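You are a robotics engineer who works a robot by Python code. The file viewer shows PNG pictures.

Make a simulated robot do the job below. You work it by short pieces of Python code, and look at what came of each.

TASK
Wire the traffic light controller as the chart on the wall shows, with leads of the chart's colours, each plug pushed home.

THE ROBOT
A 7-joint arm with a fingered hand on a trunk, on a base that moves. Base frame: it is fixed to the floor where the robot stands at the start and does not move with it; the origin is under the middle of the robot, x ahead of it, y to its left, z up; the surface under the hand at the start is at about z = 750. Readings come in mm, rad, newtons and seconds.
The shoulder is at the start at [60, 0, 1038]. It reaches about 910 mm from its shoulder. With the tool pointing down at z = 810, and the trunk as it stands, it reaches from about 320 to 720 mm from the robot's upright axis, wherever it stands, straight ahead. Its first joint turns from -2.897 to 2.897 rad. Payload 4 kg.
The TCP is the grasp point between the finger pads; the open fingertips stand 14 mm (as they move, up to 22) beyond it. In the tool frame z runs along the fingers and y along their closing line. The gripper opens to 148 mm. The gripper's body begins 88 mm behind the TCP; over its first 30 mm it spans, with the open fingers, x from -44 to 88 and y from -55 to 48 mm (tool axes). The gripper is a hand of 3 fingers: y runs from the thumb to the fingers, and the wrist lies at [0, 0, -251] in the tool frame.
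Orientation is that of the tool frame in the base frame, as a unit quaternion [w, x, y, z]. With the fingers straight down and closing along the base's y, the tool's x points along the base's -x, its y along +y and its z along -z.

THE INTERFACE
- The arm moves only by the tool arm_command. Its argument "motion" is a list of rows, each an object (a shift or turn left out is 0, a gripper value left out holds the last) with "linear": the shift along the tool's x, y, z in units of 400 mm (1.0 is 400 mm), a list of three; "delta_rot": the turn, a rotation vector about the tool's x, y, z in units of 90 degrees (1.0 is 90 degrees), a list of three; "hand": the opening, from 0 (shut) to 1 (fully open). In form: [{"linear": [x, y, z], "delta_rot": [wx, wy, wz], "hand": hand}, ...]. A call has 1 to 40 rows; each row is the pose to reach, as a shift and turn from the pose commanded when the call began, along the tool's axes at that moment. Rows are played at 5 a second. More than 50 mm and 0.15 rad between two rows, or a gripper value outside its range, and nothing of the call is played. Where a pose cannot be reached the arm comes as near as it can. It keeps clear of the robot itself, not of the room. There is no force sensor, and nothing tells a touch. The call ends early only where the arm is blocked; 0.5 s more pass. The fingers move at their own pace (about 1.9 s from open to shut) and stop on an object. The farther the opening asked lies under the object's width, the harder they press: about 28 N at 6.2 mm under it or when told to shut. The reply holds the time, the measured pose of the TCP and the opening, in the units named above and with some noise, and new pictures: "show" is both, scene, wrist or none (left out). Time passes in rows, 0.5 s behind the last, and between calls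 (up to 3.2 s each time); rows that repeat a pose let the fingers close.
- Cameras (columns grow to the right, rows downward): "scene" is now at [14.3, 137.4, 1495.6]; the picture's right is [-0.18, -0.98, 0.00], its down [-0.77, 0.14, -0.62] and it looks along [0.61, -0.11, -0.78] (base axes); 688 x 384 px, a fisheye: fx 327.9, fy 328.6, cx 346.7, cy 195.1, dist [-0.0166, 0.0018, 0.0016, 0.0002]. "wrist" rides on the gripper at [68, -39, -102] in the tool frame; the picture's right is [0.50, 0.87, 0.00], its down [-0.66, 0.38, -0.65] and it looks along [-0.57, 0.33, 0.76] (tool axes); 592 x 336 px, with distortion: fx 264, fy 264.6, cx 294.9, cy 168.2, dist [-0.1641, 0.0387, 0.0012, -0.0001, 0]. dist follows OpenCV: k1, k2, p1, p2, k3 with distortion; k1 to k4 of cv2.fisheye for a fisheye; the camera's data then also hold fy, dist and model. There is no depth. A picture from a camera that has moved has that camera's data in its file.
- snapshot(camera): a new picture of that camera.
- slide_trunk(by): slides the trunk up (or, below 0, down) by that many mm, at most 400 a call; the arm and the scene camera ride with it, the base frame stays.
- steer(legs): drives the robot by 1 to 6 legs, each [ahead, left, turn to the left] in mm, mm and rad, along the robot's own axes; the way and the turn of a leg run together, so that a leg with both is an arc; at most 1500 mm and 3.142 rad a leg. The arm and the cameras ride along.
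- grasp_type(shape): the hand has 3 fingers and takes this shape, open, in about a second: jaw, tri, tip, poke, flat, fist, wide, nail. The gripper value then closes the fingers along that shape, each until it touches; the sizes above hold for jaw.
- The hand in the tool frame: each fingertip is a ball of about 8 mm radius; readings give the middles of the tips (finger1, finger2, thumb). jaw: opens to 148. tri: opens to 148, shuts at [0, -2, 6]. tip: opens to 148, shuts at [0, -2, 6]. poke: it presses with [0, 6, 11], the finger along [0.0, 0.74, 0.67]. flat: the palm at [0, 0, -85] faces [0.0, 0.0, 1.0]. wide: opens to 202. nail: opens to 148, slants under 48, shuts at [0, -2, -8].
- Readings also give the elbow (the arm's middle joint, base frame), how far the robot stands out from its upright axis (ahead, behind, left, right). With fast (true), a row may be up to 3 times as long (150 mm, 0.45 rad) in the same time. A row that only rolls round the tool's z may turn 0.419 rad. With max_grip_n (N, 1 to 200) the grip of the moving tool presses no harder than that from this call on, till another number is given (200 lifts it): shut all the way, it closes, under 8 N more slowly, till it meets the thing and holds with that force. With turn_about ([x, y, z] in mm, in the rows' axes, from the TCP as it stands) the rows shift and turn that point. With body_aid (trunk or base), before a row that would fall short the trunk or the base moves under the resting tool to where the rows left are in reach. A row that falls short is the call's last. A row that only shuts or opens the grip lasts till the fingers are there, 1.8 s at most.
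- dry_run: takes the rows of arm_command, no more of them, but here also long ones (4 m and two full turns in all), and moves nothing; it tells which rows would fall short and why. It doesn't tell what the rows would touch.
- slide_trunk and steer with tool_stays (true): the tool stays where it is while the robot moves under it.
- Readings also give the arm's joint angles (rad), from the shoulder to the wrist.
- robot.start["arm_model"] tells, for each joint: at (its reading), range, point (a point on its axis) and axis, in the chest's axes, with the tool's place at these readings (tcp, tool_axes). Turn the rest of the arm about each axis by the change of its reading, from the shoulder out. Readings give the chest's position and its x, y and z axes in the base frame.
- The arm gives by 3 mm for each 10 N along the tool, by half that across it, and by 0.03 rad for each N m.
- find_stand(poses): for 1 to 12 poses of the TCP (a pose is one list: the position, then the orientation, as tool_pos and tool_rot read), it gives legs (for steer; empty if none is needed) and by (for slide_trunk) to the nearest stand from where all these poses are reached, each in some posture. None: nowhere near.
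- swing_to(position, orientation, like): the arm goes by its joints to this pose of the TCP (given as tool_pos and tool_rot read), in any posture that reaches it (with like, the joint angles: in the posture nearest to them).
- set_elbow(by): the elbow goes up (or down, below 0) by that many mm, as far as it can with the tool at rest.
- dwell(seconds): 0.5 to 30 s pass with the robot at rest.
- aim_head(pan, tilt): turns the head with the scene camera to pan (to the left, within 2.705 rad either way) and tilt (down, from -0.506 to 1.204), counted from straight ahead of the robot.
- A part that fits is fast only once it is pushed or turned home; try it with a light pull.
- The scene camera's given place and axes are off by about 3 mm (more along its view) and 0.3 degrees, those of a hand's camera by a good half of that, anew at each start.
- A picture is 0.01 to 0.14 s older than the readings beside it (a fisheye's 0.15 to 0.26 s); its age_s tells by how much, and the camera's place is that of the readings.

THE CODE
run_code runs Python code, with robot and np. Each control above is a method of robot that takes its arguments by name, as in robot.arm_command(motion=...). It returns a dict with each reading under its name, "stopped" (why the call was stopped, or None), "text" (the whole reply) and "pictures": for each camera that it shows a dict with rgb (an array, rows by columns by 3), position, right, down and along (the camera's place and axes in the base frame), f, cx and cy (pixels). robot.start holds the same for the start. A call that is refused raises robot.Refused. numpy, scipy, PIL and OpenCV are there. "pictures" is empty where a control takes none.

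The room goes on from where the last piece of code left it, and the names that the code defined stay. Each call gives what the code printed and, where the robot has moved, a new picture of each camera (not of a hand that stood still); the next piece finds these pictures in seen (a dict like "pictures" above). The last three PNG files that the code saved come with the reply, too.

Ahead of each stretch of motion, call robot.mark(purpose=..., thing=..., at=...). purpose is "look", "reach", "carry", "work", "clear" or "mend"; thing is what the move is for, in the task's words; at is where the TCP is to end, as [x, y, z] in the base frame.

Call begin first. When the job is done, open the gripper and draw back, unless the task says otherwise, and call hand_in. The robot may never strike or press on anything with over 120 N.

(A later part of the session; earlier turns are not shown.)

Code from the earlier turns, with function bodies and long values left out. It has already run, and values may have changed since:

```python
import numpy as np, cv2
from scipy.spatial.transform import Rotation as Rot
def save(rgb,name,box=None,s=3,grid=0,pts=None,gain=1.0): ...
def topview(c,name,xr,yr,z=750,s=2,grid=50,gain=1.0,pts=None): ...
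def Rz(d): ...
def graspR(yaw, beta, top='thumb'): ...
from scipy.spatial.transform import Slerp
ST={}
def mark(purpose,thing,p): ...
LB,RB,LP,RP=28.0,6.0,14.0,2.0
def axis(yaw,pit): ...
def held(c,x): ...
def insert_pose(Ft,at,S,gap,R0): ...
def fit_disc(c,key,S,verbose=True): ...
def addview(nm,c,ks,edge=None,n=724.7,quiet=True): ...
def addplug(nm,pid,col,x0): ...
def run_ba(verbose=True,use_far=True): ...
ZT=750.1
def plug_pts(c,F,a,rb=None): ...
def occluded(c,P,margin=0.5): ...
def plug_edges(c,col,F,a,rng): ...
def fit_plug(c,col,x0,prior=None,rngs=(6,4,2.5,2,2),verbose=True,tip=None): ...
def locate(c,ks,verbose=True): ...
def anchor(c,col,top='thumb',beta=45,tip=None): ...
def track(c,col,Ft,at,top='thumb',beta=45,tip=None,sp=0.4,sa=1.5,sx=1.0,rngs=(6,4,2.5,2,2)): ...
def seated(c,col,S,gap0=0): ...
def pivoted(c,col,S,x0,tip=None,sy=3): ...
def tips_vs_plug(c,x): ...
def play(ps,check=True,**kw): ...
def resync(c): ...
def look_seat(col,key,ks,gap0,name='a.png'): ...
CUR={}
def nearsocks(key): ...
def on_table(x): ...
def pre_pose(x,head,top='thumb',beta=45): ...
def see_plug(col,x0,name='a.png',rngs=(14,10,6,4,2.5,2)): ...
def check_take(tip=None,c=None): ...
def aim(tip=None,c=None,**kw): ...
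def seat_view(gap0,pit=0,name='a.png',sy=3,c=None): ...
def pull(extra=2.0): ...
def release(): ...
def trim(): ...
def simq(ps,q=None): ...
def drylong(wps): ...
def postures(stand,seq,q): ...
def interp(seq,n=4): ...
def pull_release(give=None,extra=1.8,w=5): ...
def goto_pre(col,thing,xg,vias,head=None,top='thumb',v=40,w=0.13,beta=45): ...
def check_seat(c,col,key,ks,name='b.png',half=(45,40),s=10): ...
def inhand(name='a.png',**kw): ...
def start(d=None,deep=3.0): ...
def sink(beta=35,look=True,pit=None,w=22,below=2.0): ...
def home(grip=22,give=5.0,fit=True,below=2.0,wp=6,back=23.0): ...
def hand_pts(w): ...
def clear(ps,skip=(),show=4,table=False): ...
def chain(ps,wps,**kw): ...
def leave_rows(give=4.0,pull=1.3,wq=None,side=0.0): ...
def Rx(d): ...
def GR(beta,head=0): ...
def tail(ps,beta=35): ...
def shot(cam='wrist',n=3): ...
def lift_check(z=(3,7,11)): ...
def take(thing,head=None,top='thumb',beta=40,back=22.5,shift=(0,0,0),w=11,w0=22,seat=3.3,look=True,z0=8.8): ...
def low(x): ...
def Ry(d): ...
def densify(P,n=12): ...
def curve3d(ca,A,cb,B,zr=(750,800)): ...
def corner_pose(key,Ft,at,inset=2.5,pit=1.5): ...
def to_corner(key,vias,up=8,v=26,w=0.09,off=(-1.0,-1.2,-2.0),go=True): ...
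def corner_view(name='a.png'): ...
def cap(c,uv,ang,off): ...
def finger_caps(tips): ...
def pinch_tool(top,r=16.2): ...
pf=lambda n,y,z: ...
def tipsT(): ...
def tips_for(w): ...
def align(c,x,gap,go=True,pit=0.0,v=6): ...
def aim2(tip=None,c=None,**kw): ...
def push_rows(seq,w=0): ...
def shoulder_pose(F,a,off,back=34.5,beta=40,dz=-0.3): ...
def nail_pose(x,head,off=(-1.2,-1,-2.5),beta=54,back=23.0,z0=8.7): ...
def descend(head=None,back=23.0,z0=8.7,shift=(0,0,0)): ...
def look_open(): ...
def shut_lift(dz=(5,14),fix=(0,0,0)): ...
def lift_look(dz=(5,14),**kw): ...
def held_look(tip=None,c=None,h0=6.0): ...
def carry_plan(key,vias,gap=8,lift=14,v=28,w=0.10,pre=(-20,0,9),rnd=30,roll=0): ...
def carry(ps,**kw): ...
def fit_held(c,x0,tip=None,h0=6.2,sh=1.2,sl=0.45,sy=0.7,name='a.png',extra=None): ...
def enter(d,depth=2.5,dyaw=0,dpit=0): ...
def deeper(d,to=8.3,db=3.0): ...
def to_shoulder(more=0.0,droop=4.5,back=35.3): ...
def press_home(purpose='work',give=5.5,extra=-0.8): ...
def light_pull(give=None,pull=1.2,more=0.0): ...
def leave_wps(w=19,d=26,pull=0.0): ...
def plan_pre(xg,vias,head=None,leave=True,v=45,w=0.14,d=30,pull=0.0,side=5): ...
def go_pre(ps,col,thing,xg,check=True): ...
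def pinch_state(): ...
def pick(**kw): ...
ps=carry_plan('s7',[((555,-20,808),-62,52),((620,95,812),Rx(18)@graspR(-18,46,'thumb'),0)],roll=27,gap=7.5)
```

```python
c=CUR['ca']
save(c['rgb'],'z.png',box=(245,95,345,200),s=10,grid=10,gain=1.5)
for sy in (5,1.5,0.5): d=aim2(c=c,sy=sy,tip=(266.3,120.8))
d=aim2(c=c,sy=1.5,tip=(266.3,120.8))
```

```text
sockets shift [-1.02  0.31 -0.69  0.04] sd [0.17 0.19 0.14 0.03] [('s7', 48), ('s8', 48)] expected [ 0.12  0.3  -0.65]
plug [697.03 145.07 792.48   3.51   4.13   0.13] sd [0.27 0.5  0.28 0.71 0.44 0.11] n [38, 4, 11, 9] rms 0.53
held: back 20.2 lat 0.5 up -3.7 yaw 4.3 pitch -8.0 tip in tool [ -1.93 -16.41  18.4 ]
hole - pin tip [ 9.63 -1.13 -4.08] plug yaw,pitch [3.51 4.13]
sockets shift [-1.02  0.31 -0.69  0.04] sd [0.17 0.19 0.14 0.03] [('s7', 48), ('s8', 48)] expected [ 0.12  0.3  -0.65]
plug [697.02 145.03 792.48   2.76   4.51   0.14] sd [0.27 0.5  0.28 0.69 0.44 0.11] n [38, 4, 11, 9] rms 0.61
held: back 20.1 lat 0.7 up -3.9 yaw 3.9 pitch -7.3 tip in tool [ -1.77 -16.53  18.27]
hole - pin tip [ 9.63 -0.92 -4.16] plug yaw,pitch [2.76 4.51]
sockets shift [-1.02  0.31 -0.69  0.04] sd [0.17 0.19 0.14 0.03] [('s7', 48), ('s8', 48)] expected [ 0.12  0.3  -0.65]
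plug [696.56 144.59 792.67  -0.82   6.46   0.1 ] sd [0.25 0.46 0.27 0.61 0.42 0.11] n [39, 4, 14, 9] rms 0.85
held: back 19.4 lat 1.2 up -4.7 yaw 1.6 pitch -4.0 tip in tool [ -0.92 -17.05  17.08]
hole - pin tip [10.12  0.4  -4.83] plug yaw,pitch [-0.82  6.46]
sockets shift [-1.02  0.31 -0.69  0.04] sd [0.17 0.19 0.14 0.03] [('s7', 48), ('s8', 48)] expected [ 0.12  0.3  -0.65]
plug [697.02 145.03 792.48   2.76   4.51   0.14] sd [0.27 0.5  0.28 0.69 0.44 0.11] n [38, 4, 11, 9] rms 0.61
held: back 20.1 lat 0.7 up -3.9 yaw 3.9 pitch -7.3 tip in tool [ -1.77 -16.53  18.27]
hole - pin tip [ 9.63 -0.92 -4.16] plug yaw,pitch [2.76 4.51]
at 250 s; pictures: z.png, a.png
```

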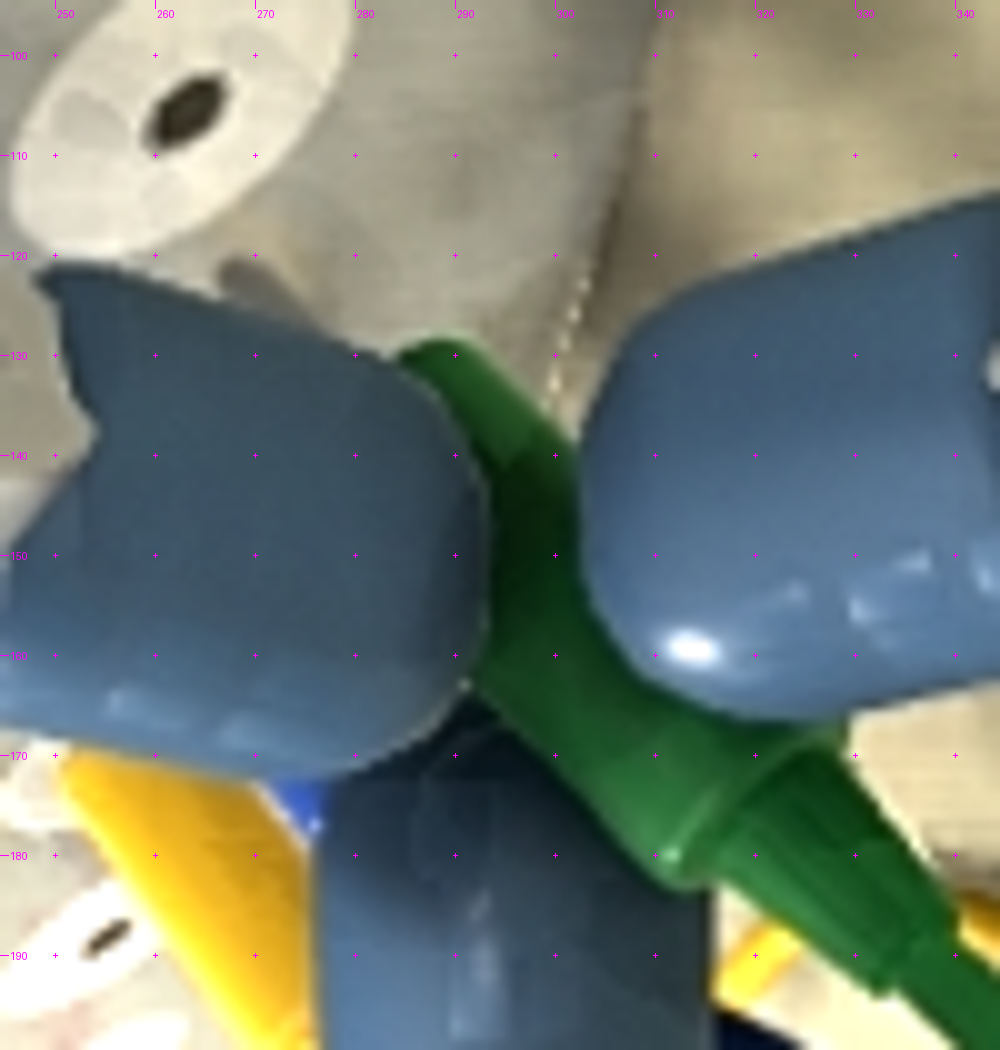

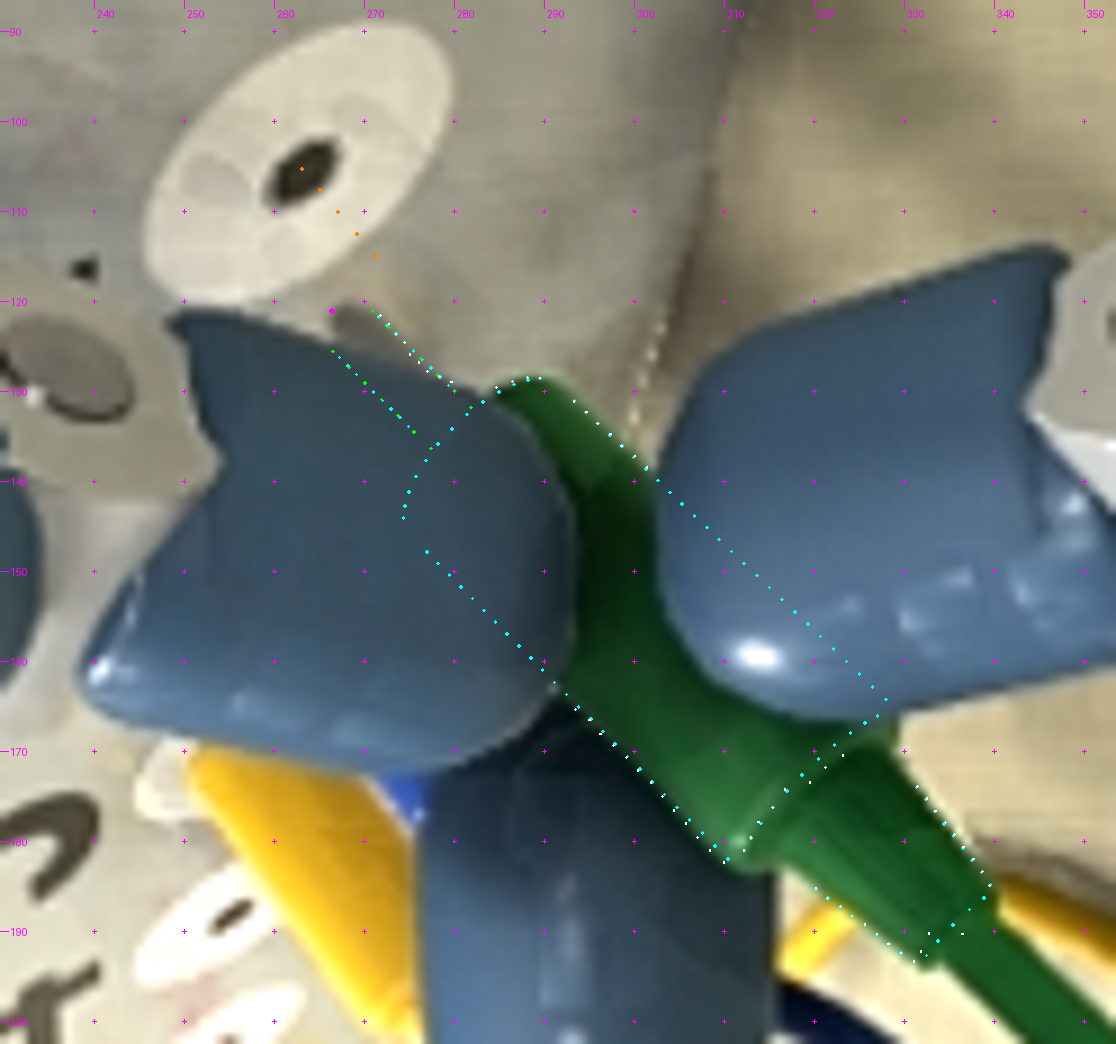

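```python
CUR['Ft'],CUR['at']=held(c,CUR['xa'])
def enter(d,depth=2.5,dyaw=0,dpit=0,**kw):
    p0,R=ST['p'].copy(),ST['R']; Tt=CUR['Ft']+CUR['at']*LP; T=p0+R@Tt
    R1=Rz(dyaw)@Ry(-dpit)@R; L=d[0]+depth; n=max(2,int(np.ceil(L/3.2))); sl=Slerp([0,1],Rot.from_matrix([R,R1])); ps=[]
    for k in range(1,n+1):
        f=min(1,k/max(1,n-2)) if n>3 else (0.7 if k==1 and n>2 else 1); Rk=sl(f).as_matrix()
        ps.append((T+[L*k/n,d[1]*f,d[2]*f]-Rk@Tt,Rk,0))
    clear([(q+CUR['ca']['tp']-CUR['ca']['cp'],r,w) for q,r,w in ps[-1:]],show=2)
    mark('work',CUR['thing']+' into socket '+CUR['key'],ps[-1][0]); play(ps); return aim2(h0=6.0,**kw)
print(Ry(-5)@[1,0,0])
d=enter(np.array([9.7,-0.6,-4.3]),depth=2.0,dyaw=-3,sy=2)
```

```text
[1.   0.   0.09]
clear: [(4.6, 's6', 'f2.1', 0), (6.4, 'CTL', 'th.1', 0)]
t=250.8 rows=4 p=[698.35 143.8  788.4 ] err=[-1.95 -1.65 -2.07] rot=[ 0.03 -0.27  0.15] w=9.9 tips=[[13.4, 5.6, -9.5], [-10.9, 7.1, -8.1], [0.2, -9.8, -8.7]] q=[1.047, 1.182, 0.925, 1.854, 0.103, -0.173, 2.491]
cam pose - cmd [-2.22 -1.44 -1.12] [ 0.13 -0.18  0.41]
sockets shift [-1.98  0.38  0.15  0.02] sd [0.19 0.21 0.15 0.03] [('s7', 25), ('s8', 48)] expected [-0.13  0.11  0.48]
plug [708.41 144.47 789.28  -2.3    7.58   0.13] sd [0.28 0.61 0.38 1.38 0.87 0.11] n [40, 4, 13, 9] rms 0.59
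held: back 20.7 lat 0.4 up -4.3 yaw 3.1 pitch -3.9 tip in tool [ -1.42 -17.46  16.78]
hole - pin tip [-2.65  0.95 -0.88] plug yaw,pitch [-2.3   7.58]
at 251 s; pictures: scene, wrist, a.png
```

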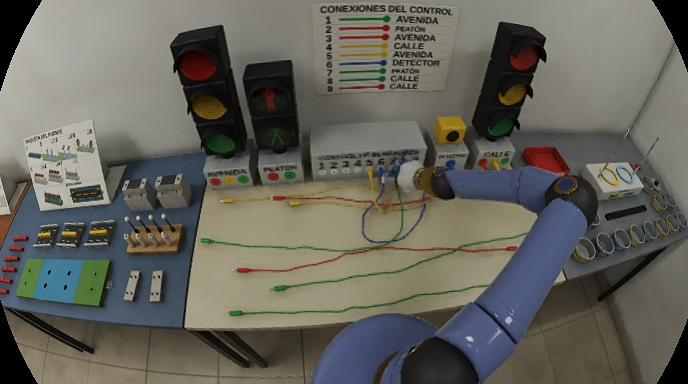

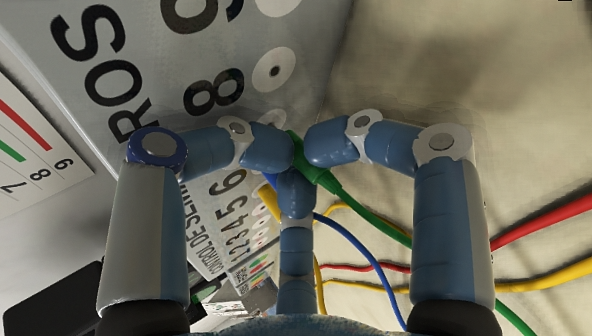

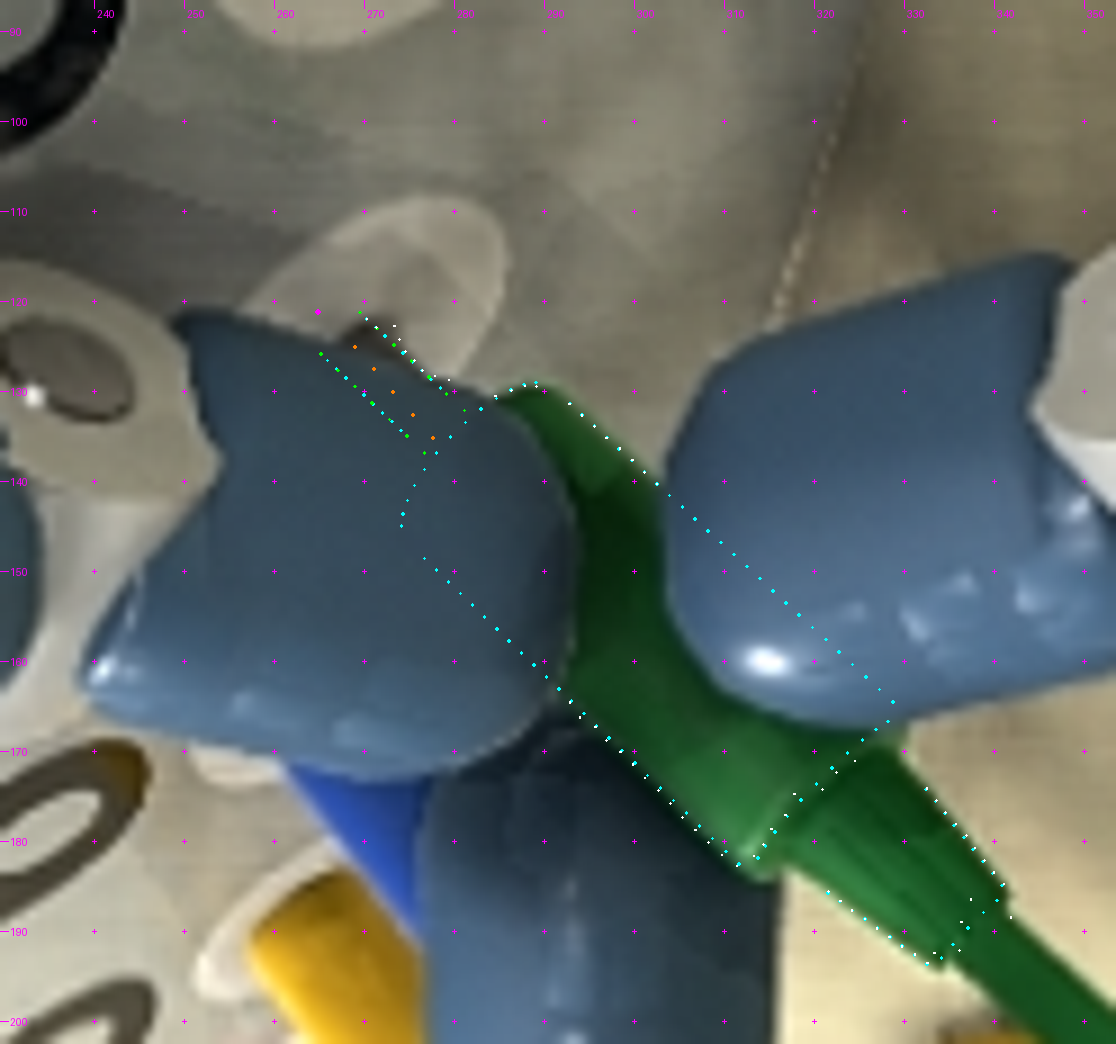

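```python
def deeper(L,db=4.0,dy=0,dz=0,go=True,gap=None):
    p0,R0=ST['p'].copy(),ST['R']; Gr=Rx(CUR['roll']); Ft,at=CUR['Ft'],CUR['at']; T=Ft-at*((Ft-[0,5.5,-8])@at); Q=p0+R0@T; ps=[]
    for f in (0.5,1.0):
        R=Rot.from_rotvec(-np.radians(db*f)*Gr[:,1]).as_matrix()@R0
        ps.append((Q+[L*f,dy*f,dz*f]-R@T,R,0))
    clear([(q+CUR['ca']['tp']-CUR['ca']['cp'],r,w) for q,r,w in ps[-1:]],show=3)
    if not go: return
    mark('work',CUR['thing']+' into socket '+CUR['key'],ps[-1][0]); play(ps); return seat_view(LP-L+CUR['d'][0] if gap is None else gap,2,sy=3)
deeper(5.5,7,0,1.3,go=False)
```

```text
clear: [(2.9, 's6', 'f2.1', 0), (5.3, 'CTL', 'th.1', 0), (28.9, 's5', 'f2.1', 0)]
at 251 s; pictures: none, as the robot has not moved
```

```python
x=deeper(6.0,7,0,1.5)
```

```text
clear: [(3.0, 's6', 'f2.1', 0), (4.8, 'CTL', 'th.1', 0), (28.8, 's5', 'f2.1', 0)]
t=251.7 rows=2 p=[702.58 144.18 790.1 ] err=[-3.33 -0.76 -2.87] rot=[-0.13  0.27  0.27] w=9.5 tips=[[11.9, 6.1, -8.9], [-11.3, 6.1, -8.0], [-0.3, -8.2, -11.3]] q=[1.103, 1.279, 0.991, 1.906, 0.024, -0.337, 2.461]
cam pose - cmd [-3.74 -0.66 -1.34] [-0.06  0.28  0.39]
sockets shift [-1.34  0.81  0.35  0.03] sd [0.21 0.2  0.15 0.03] [('s7', 26), ('s8', 48)] expected [-0.2   0.05  0.76]
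plug [712.25 145.54 790.11  -0.44   3.33   0.12] sd [0.5  0.55 0.29 1.33 0.78 0.12] n [35, 6, 13, 12] rms 0.56
pin depth 5.97 yaw -0.4 pitch 3.3
  tip behind front 21.3 offset [  0.04 -11.8   -2.31] dist 12.0
  tip behind front 19.4 offset [-0.38  9.06  7.69] dist 11.9
  tip behind front 13.6 offset [-0.89 -7.03 14.29] dist 15.9
at 252 s; pictures: scene, wrist, a.png
```

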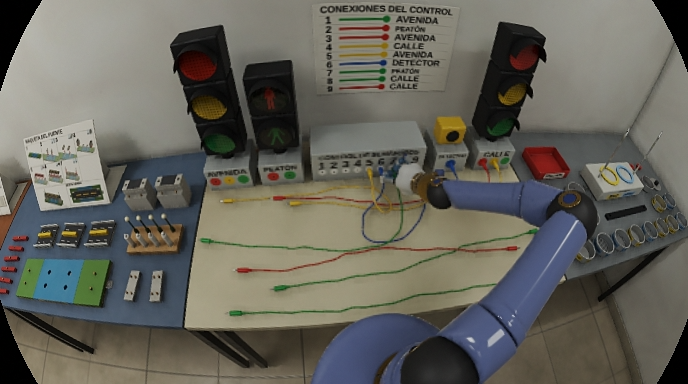

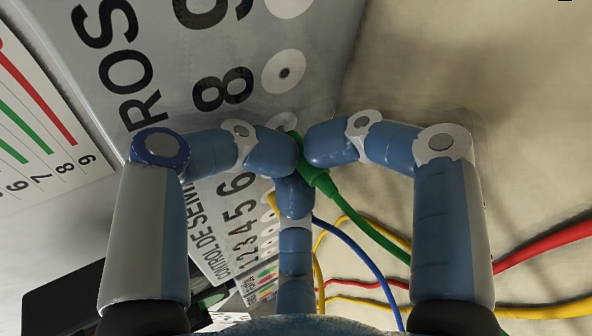

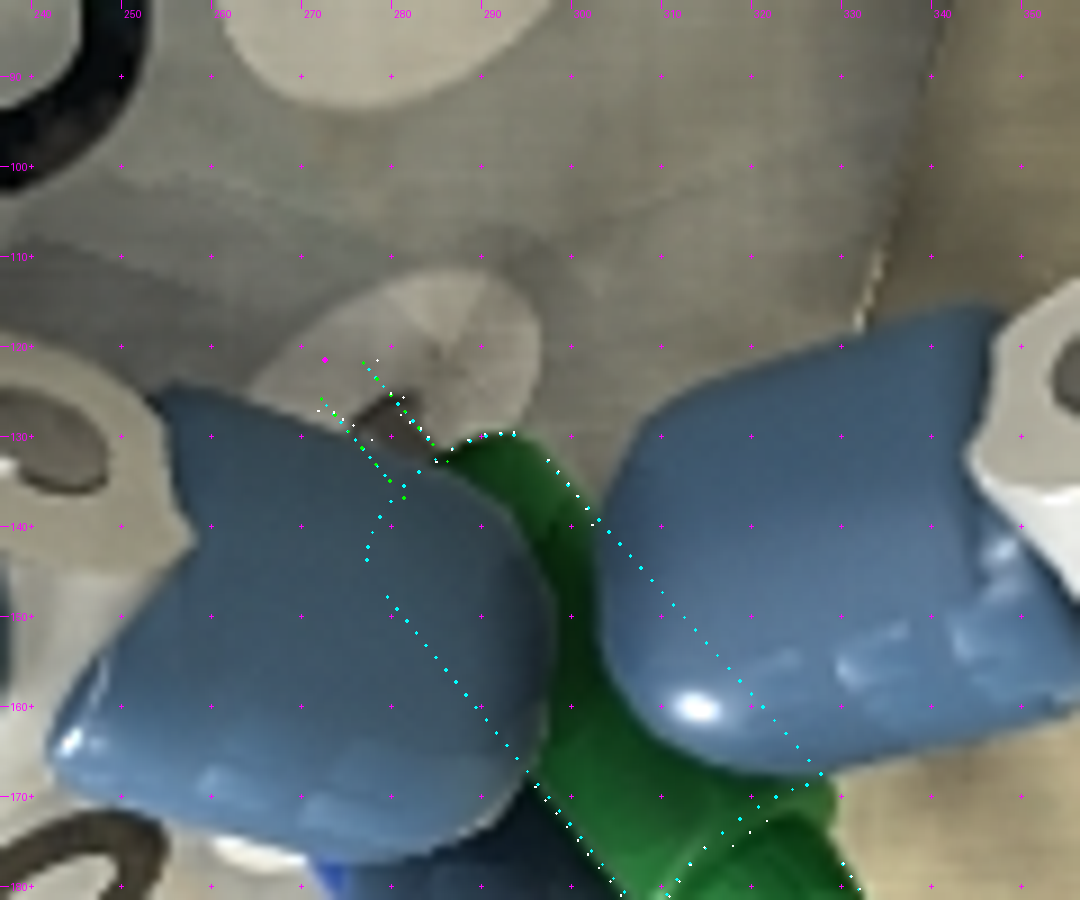

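```python
def to_shoulder(more=0.0,droop=5.0,back=35.3,off=None):
    c,x,S=CUR['cs'],CUR['xs'],CUR['S']; p0,R0=ST['p'].copy(),ST['R']; o=c['tp']-c['cp']; up=Rx(CUR['roll'])[:,2]
    off=np.array([(CUR['ca']['tp']-CUR['ca']['cp'])[0],o[1],o[2]]) if off is None else off
    gap=S[0]-x[0]-more; a=axis(0,droop); F=S-a*gap
    pS,RS=shoulder_pose(F,a,off,back=back); ps=[]
    if more: p0=p0+[more,0,0]; ps.append((p0,R0,0))
    Rm=Slerp([0,1],Rot.from_matrix([R0,RS]))(0.6).as_matrix(); D=pS-p0; b=2.0+max(0,off[0]-o[0])
    ps+=[(p0+[-b,0,0]+up*0.3,R0,17),(p0+[D[0]*0.78,0,0]+D*[0,0.3,0.3],Rm,17),(pS,RS,17)]
    clear([(q+off,r,w) for q,r,w in ps],show=3,skip=(CUR['key'],))
    mark('work',CUR['thing']+' home in socket '+CUR['key'],pS); play(ps); return seat_view(gap,droop,sy=3)
x=to_shoulder()
```

```text
clear: [(2.1, 's6', 'f2.0', 0), (2.9, 'CTL', 'th.1', 0), (27.2, 's5', 'f2.1', 0)]
t=252.8 rows=3 p=[688.35 144.08 786.3 ] err=[-1.77 -1.83 -1.5 ] rot=[-0.15 -0.18 -0.09] w=16.5 tips=[[15.5, 6.9, -8.9], [-13.7, 8.4, -7.9], [-0.3, -14.9, -9.1]] q=[1.114, 1.243, 0.97, 1.902, 0.037, -0.229, 2.447]
cam pose - cmd [-0.58 -1.48 -1.09] [-0.05 -0.13  0.04]
sockets shift [-0.48  0.52  0.42  0.04] sd [0.22 0.21 0.14 0.03] [('s7', 27), ('s8', 48)] expected [0.6  0.18 0.2 ]
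plug [713.59 145.04 789.83  -0.24   5.08   0.1 ] sd [0.49 0.55 0.28 1.13 0.66 0.12] n [48, 9, 16, 13] rms 0.52
pin depth 6.43 yaw -0.2 pitch 5.1
  tip behind front 35.9 offset [  0.52 -14.79  -6.6 ] dist 16.2
  tip behind front 35.3 offset [-0.39 12.05  4.98] dist 13.0
  tip behind front 20.3 offset [-1.3  -8.26 14.2 ] dist 16.5
at 253 s; pictures: scene, wrist, a.png
```

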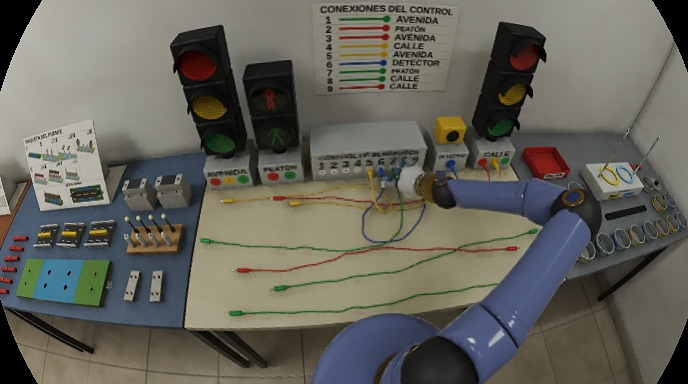

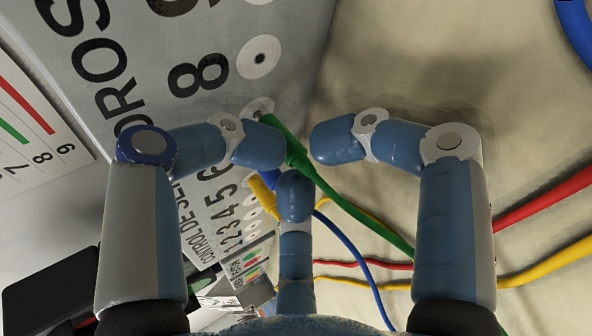

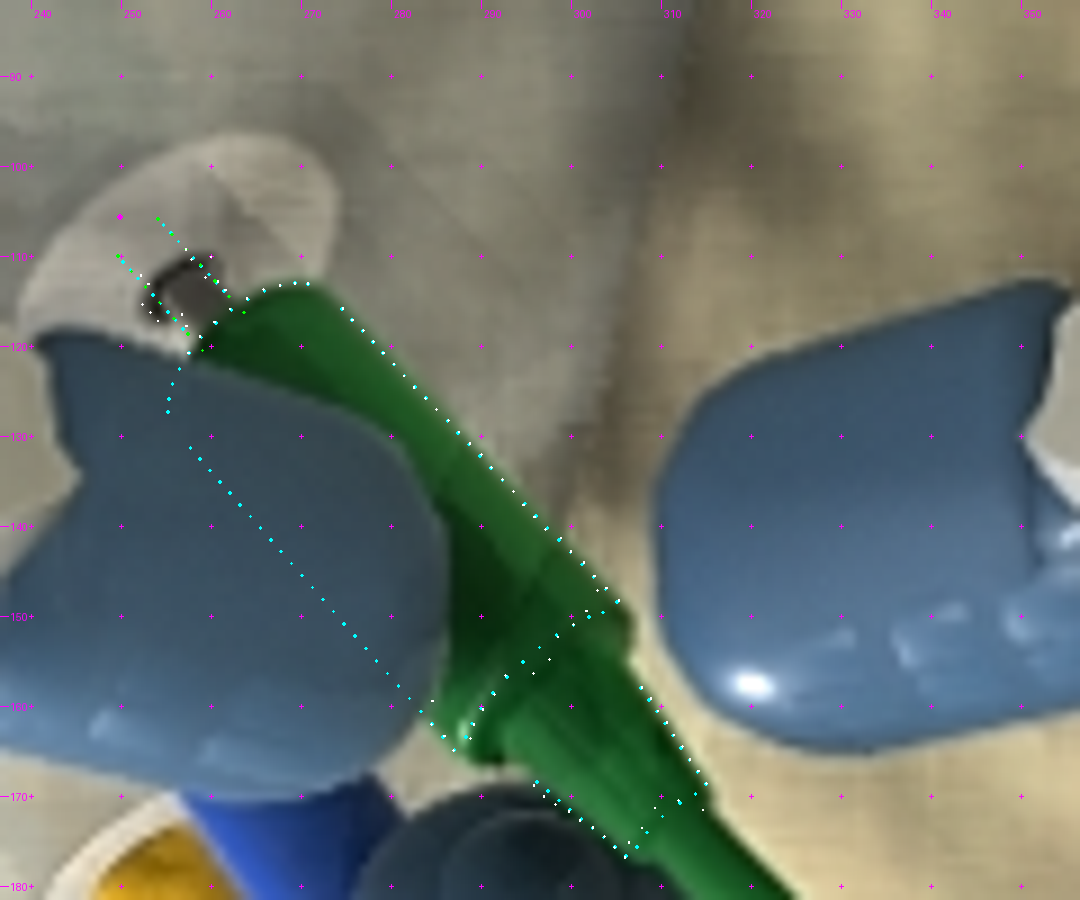

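```python
x=press_home(extra=0.0)
```

```text
back 35.8 off [ 0.08 -0.32 -0.87] gap 7.5 push [16.23  0.25  2.27]
t=254.9 rows=7 p=[699.08 144.71 790.2 ] err=[-7.18 -2.   -0.3 ] rot=[-0.15 -0.01  0.11] w=8.3 tips=[[10.3, 7.1, -8.4], [-11.1, 7.8, -7.1], [-0.4, -6.9, -12.9]] q=[1.086, 1.234, 0.963, 1.864, 0.059, -0.201, 2.449]
cam pose - cmd [-7.2  -2.22 -1.74] [0.01 0.15 0.26]
sockets shift [-0.55  0.04 -1.32  0.01] sd [0.2  0.22 0.16 0.03] [('s7', 27), ('s8', 48)] expected [-0.01 -0.11 -0.72]
plug [720.64 144.6  788.7   -0.42   0.78  -0.27] sd [0.4  0.49 0.3  1.28 0.8  0.17] n [31, 13, 5, 0] rms 0.56
pin depth 13.58 yaw -0.4 pitch 0.8
  tip behind front 32.5 offset [-0.01 -9.56 -4.18] dist 10.4
  tip behind front 32.1 offset [ 0.02 10.14  4.31] dist 11.0
  tip behind front 26.7 offset [-0.22 -6.14 12.72] dist 14.1
give -7.2
at 255 s; pictures: scene, wrist, a.png
```

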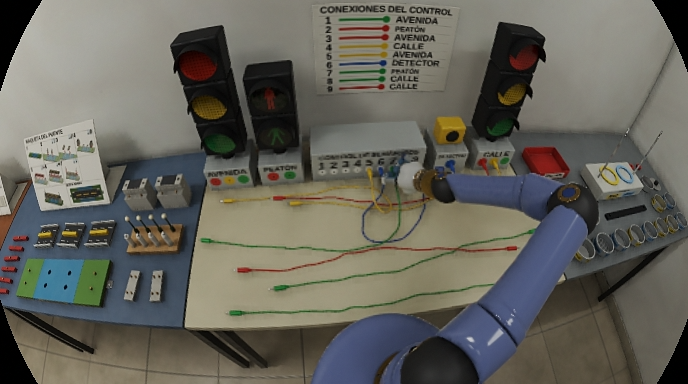

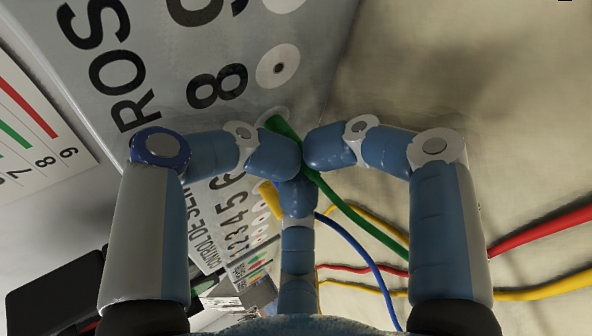

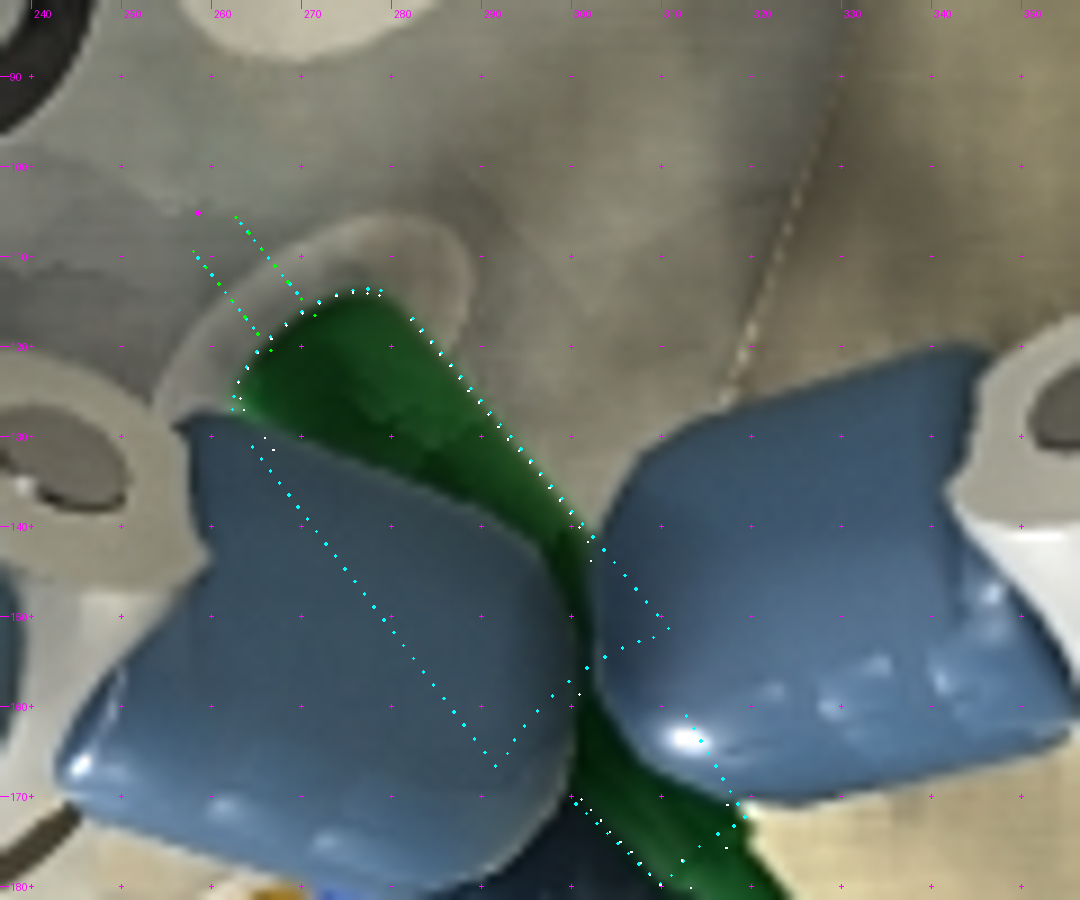

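```python
x=light_pull(give=5.8,pull=1.8)
cs=shot('scene'); topview(cs,'t.png',(280,760),(-320,760),z=754,s=1.4)
```

```text
t=255.5 rows=2 p=[698.55 144.72 790.2 ] err=[-0.12 -1.51 -1.23] rot=[0.   0.05 0.14] w=7.5 tips=[[9.9, 6.3, -8.4], [-11.2, 6.5, -7.1], [-0.4, -6.9, -12.9]] q=[1.093, 1.234, 0.967, 1.874, 0.058, -0.209, 2.447]
cam pose - cmd [-0.87 -1.19 -0.94] [-0.01 -0.03  0.15]
sockets shift [-1.26  0.71  0.22  0.02] sd [0.21 0.22 0.16 0.03] [('s7', 26), ('s8', 48)] expected [-0.37  0.16  0.15]
plug [719.92 145.23 790.38  -0.62   0.96  -0.22] sd [0.4  0.48 0.29 1.24 0.75 0.17] n [30, 13, 4, 0] rms 0.5
pin depth 13.57 yaw -0.6 pitch 1.0
  tip behind front 32.5 offset [-0.05 -9.65 -3.33] dist 10.2
  tip behind front 31.8 offset [0.01 9.61 5.35] dist 11.0
  tip behind front 27.3 offset [-0.28 -6.3  12.85] dist 14.3
at 256 s; pictures: scene, wrist, a.png, t.png
```

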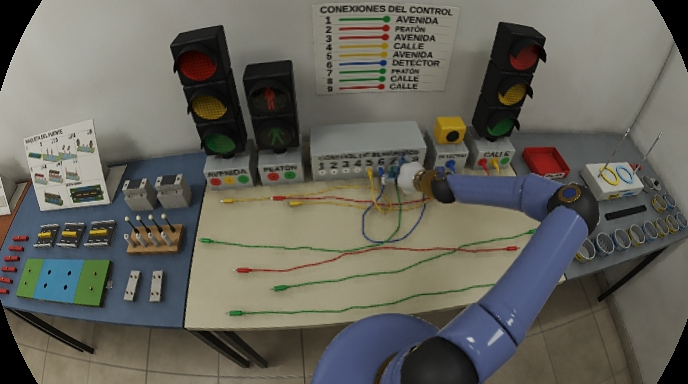

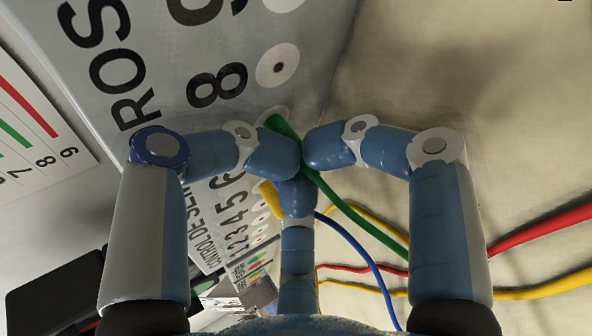

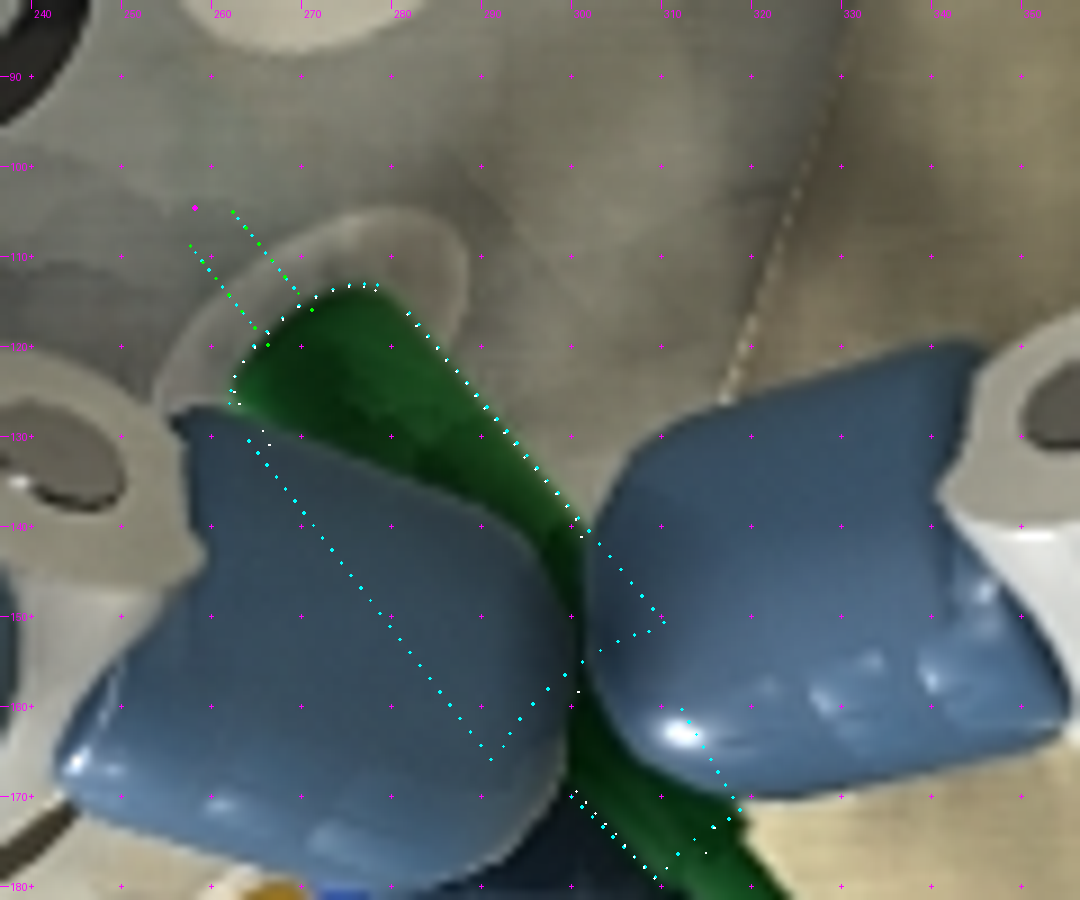

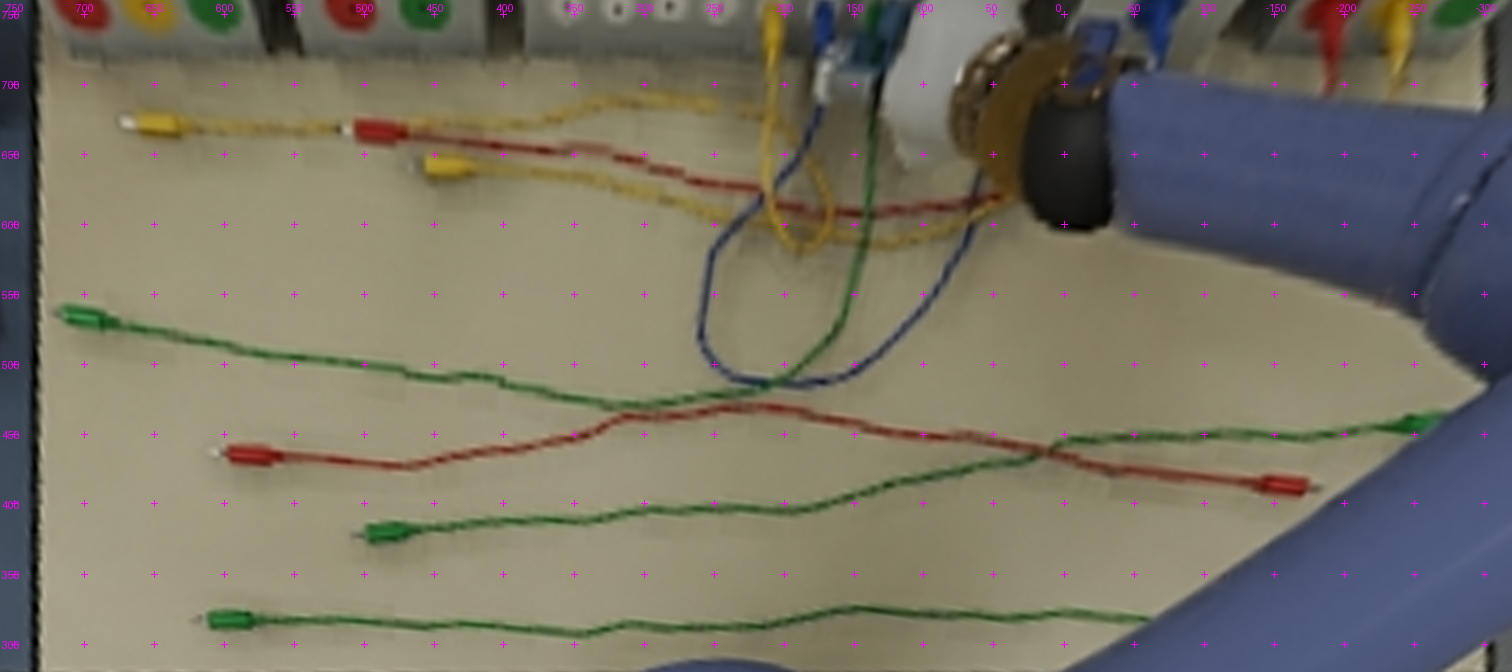

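```python
xg=np.array([457,-272,756.1,-82,0.])
CUR['ks']=['s8','s9']
ps=plan_pre(xg,[((650,90,845),Rx(12)@graspR(-8,45,'thumb'),0),((540,-130,845),-55,54)])
x=go_pre(ps,'green','second green lead, right plug',xg)
```

```text
clear: [(22.2, 'CTL', 'th.1', 0), (29.0, 'table', 'f1.1', 12), (46.7, 's6', 'f2.1', 0), (67.5, 's5', 'f2.1', 0)]
17 rows; every row is in reach
fingertips at the last pose, as now bent (base frame): [[328.0, -378.0, 788.0], [349.0, -382.0, 787.0], [336.0, -387.0, 800.0]]
q range [ 1.07  0.67  0.48  1.79  0.14 -0.65  1.84  0.  ] [ 1.16  1.25  1.04  2.07  1.46 -0.21  2.35  0.  ]
t=256.8 rows=4 p=[686.82 133.72 807.9 ] err=[-0.83 -2.08 -1.61] rot=[-0.    0.33  0.29] w=20.5 tips=[[15.6, 10.1, -7.5], [-15.6, 9.2, -8.5], [-0.3, -17.7, -8.9]] q=[1.131, 1.168, 0.977, 1.916, 0.084, -0.185, 2.45]
cam pose - cmd [-0.03 -1.87 -1.78] [-0.02  0.22  0.3 ]
sockets shift [-0.06 -0.12 -0.52 -0.  ] sd [0.42 0.38 0.36 0.05] [('s8', 48)] expected [ 0.4   0.11 -0.09]
plug [721.3  144.38 789.72  -1.88   1.34  -0.07] sd [0.28 0.29 0.2  0.96 0.64 0.08] n [55, 13, 7, 0] rms 0.38
s7 gap to the face 0.25
t=259.9 rows=13 p=[ 448.82 -250.39  787.2 ] err=[-1.19 -1.72  0.39] rot=[-0.    0.17 -0.  ] w=20.9 tips=[[15.6, 10.1, -7.5], [-15.6, 9.2, -8.5], [0.4, -18.8, -7.9]] q=[0.152, 1.028, -0.873, 1.791, 1.278, 0.246, 2.829]
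cam pose - cmd [-0.17 -0.9   0.5 ] [ 0.07 -0.03  0.05]
plug [ 458.31 -267.46  756.1   -84.54    0.02   -0.01] sd [0.24 0.17 0.39 0.47 0.69 0.11] n [47, 13, 2, 18] rms 0.3
at 260 s; pictures: scene, wrist, b.png, a.png
```

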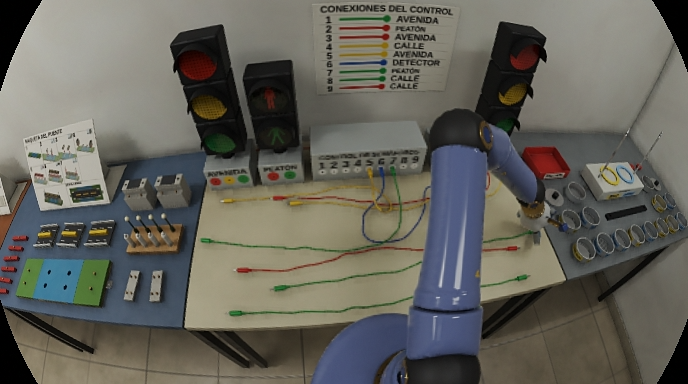

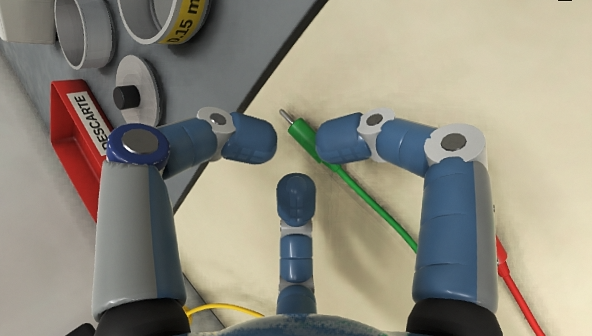

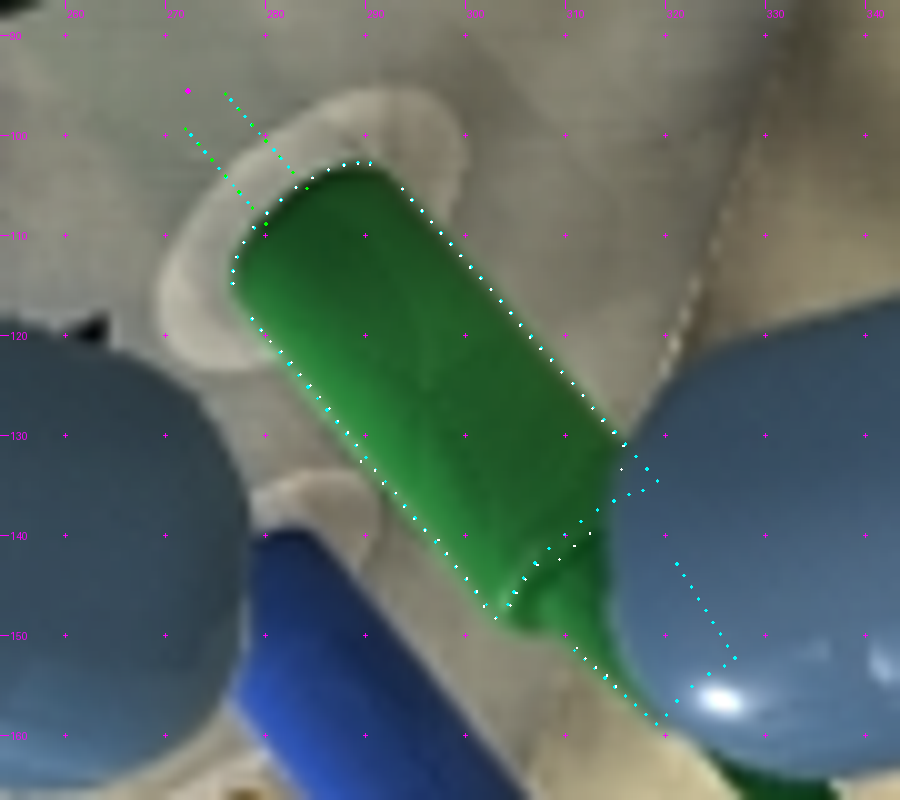

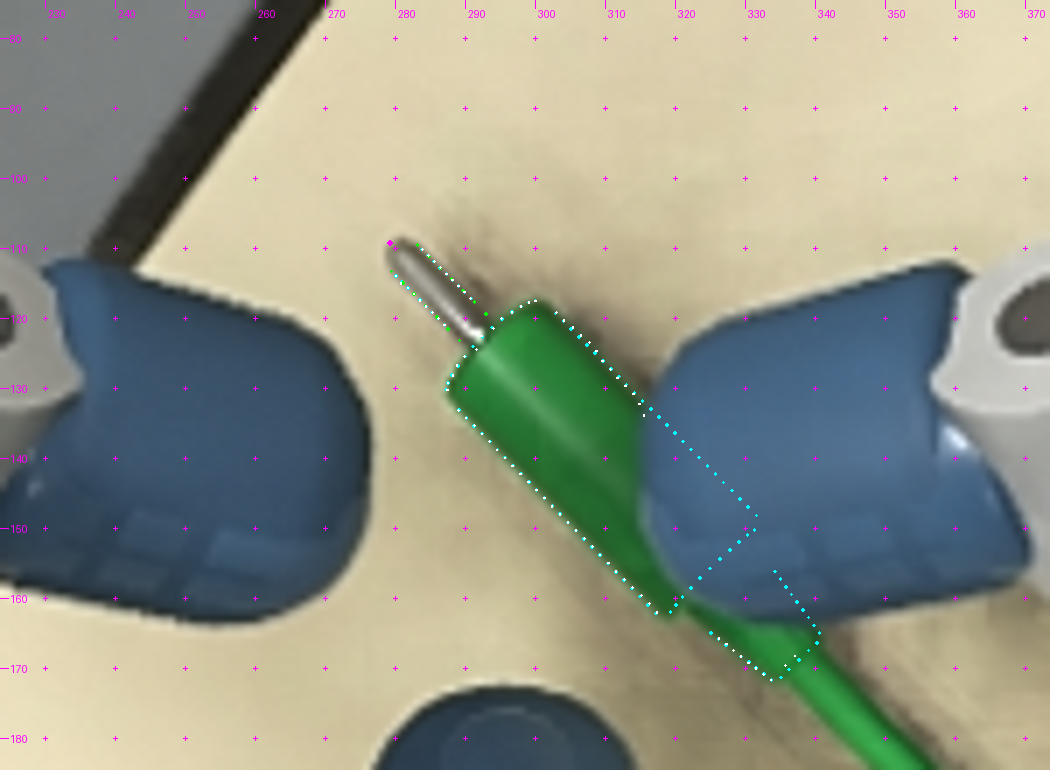

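```python
x=pick(back=24.3)
```

```text
clear: [(166.0, 'Cy', 'f2.2', 0), (168.8, 'Cr', 'f2.2', 0)]
t=261.1 rows=5 p=[ 456.89 -254.68  758.1 ] err=[-0.77  0.41  1.44] rot=[0.26 0.21 0.23] w=21.4 tips=[[16.6, 9.1, -8.4], [-16.5, 10.1, -9.1], [0.4, -18.8, -7.9]] q=[0.15, 1.141, -0.887, 1.712, 1.276, 0.272, 2.944]
cam pose - cmd [ 0.99 -1.09  1.31] [0.21 0.04 0.37]
plug [ 458.25 -269.04  756.27  -85.07    0.28   -0.12] sd [0.31 0.16 0.49 0.44 0.66 0.1 ] n [57, 9, 13, 11] rms 0.41
  tip behind front 24.8 offset [-15.23  -1.3    3.32] dist 15.6
  tip behind front 26.5 offset [17.72  1.55  3.3 ] dist 18.1
  tip behind front 2.1 offset [ 1.26  0.2  19.11] dist 19.2
pinch: back 25.7 left 1.3 height 9.4
NOT CENTRED
at 261 s; pictures: scene, wrist, a.png
```

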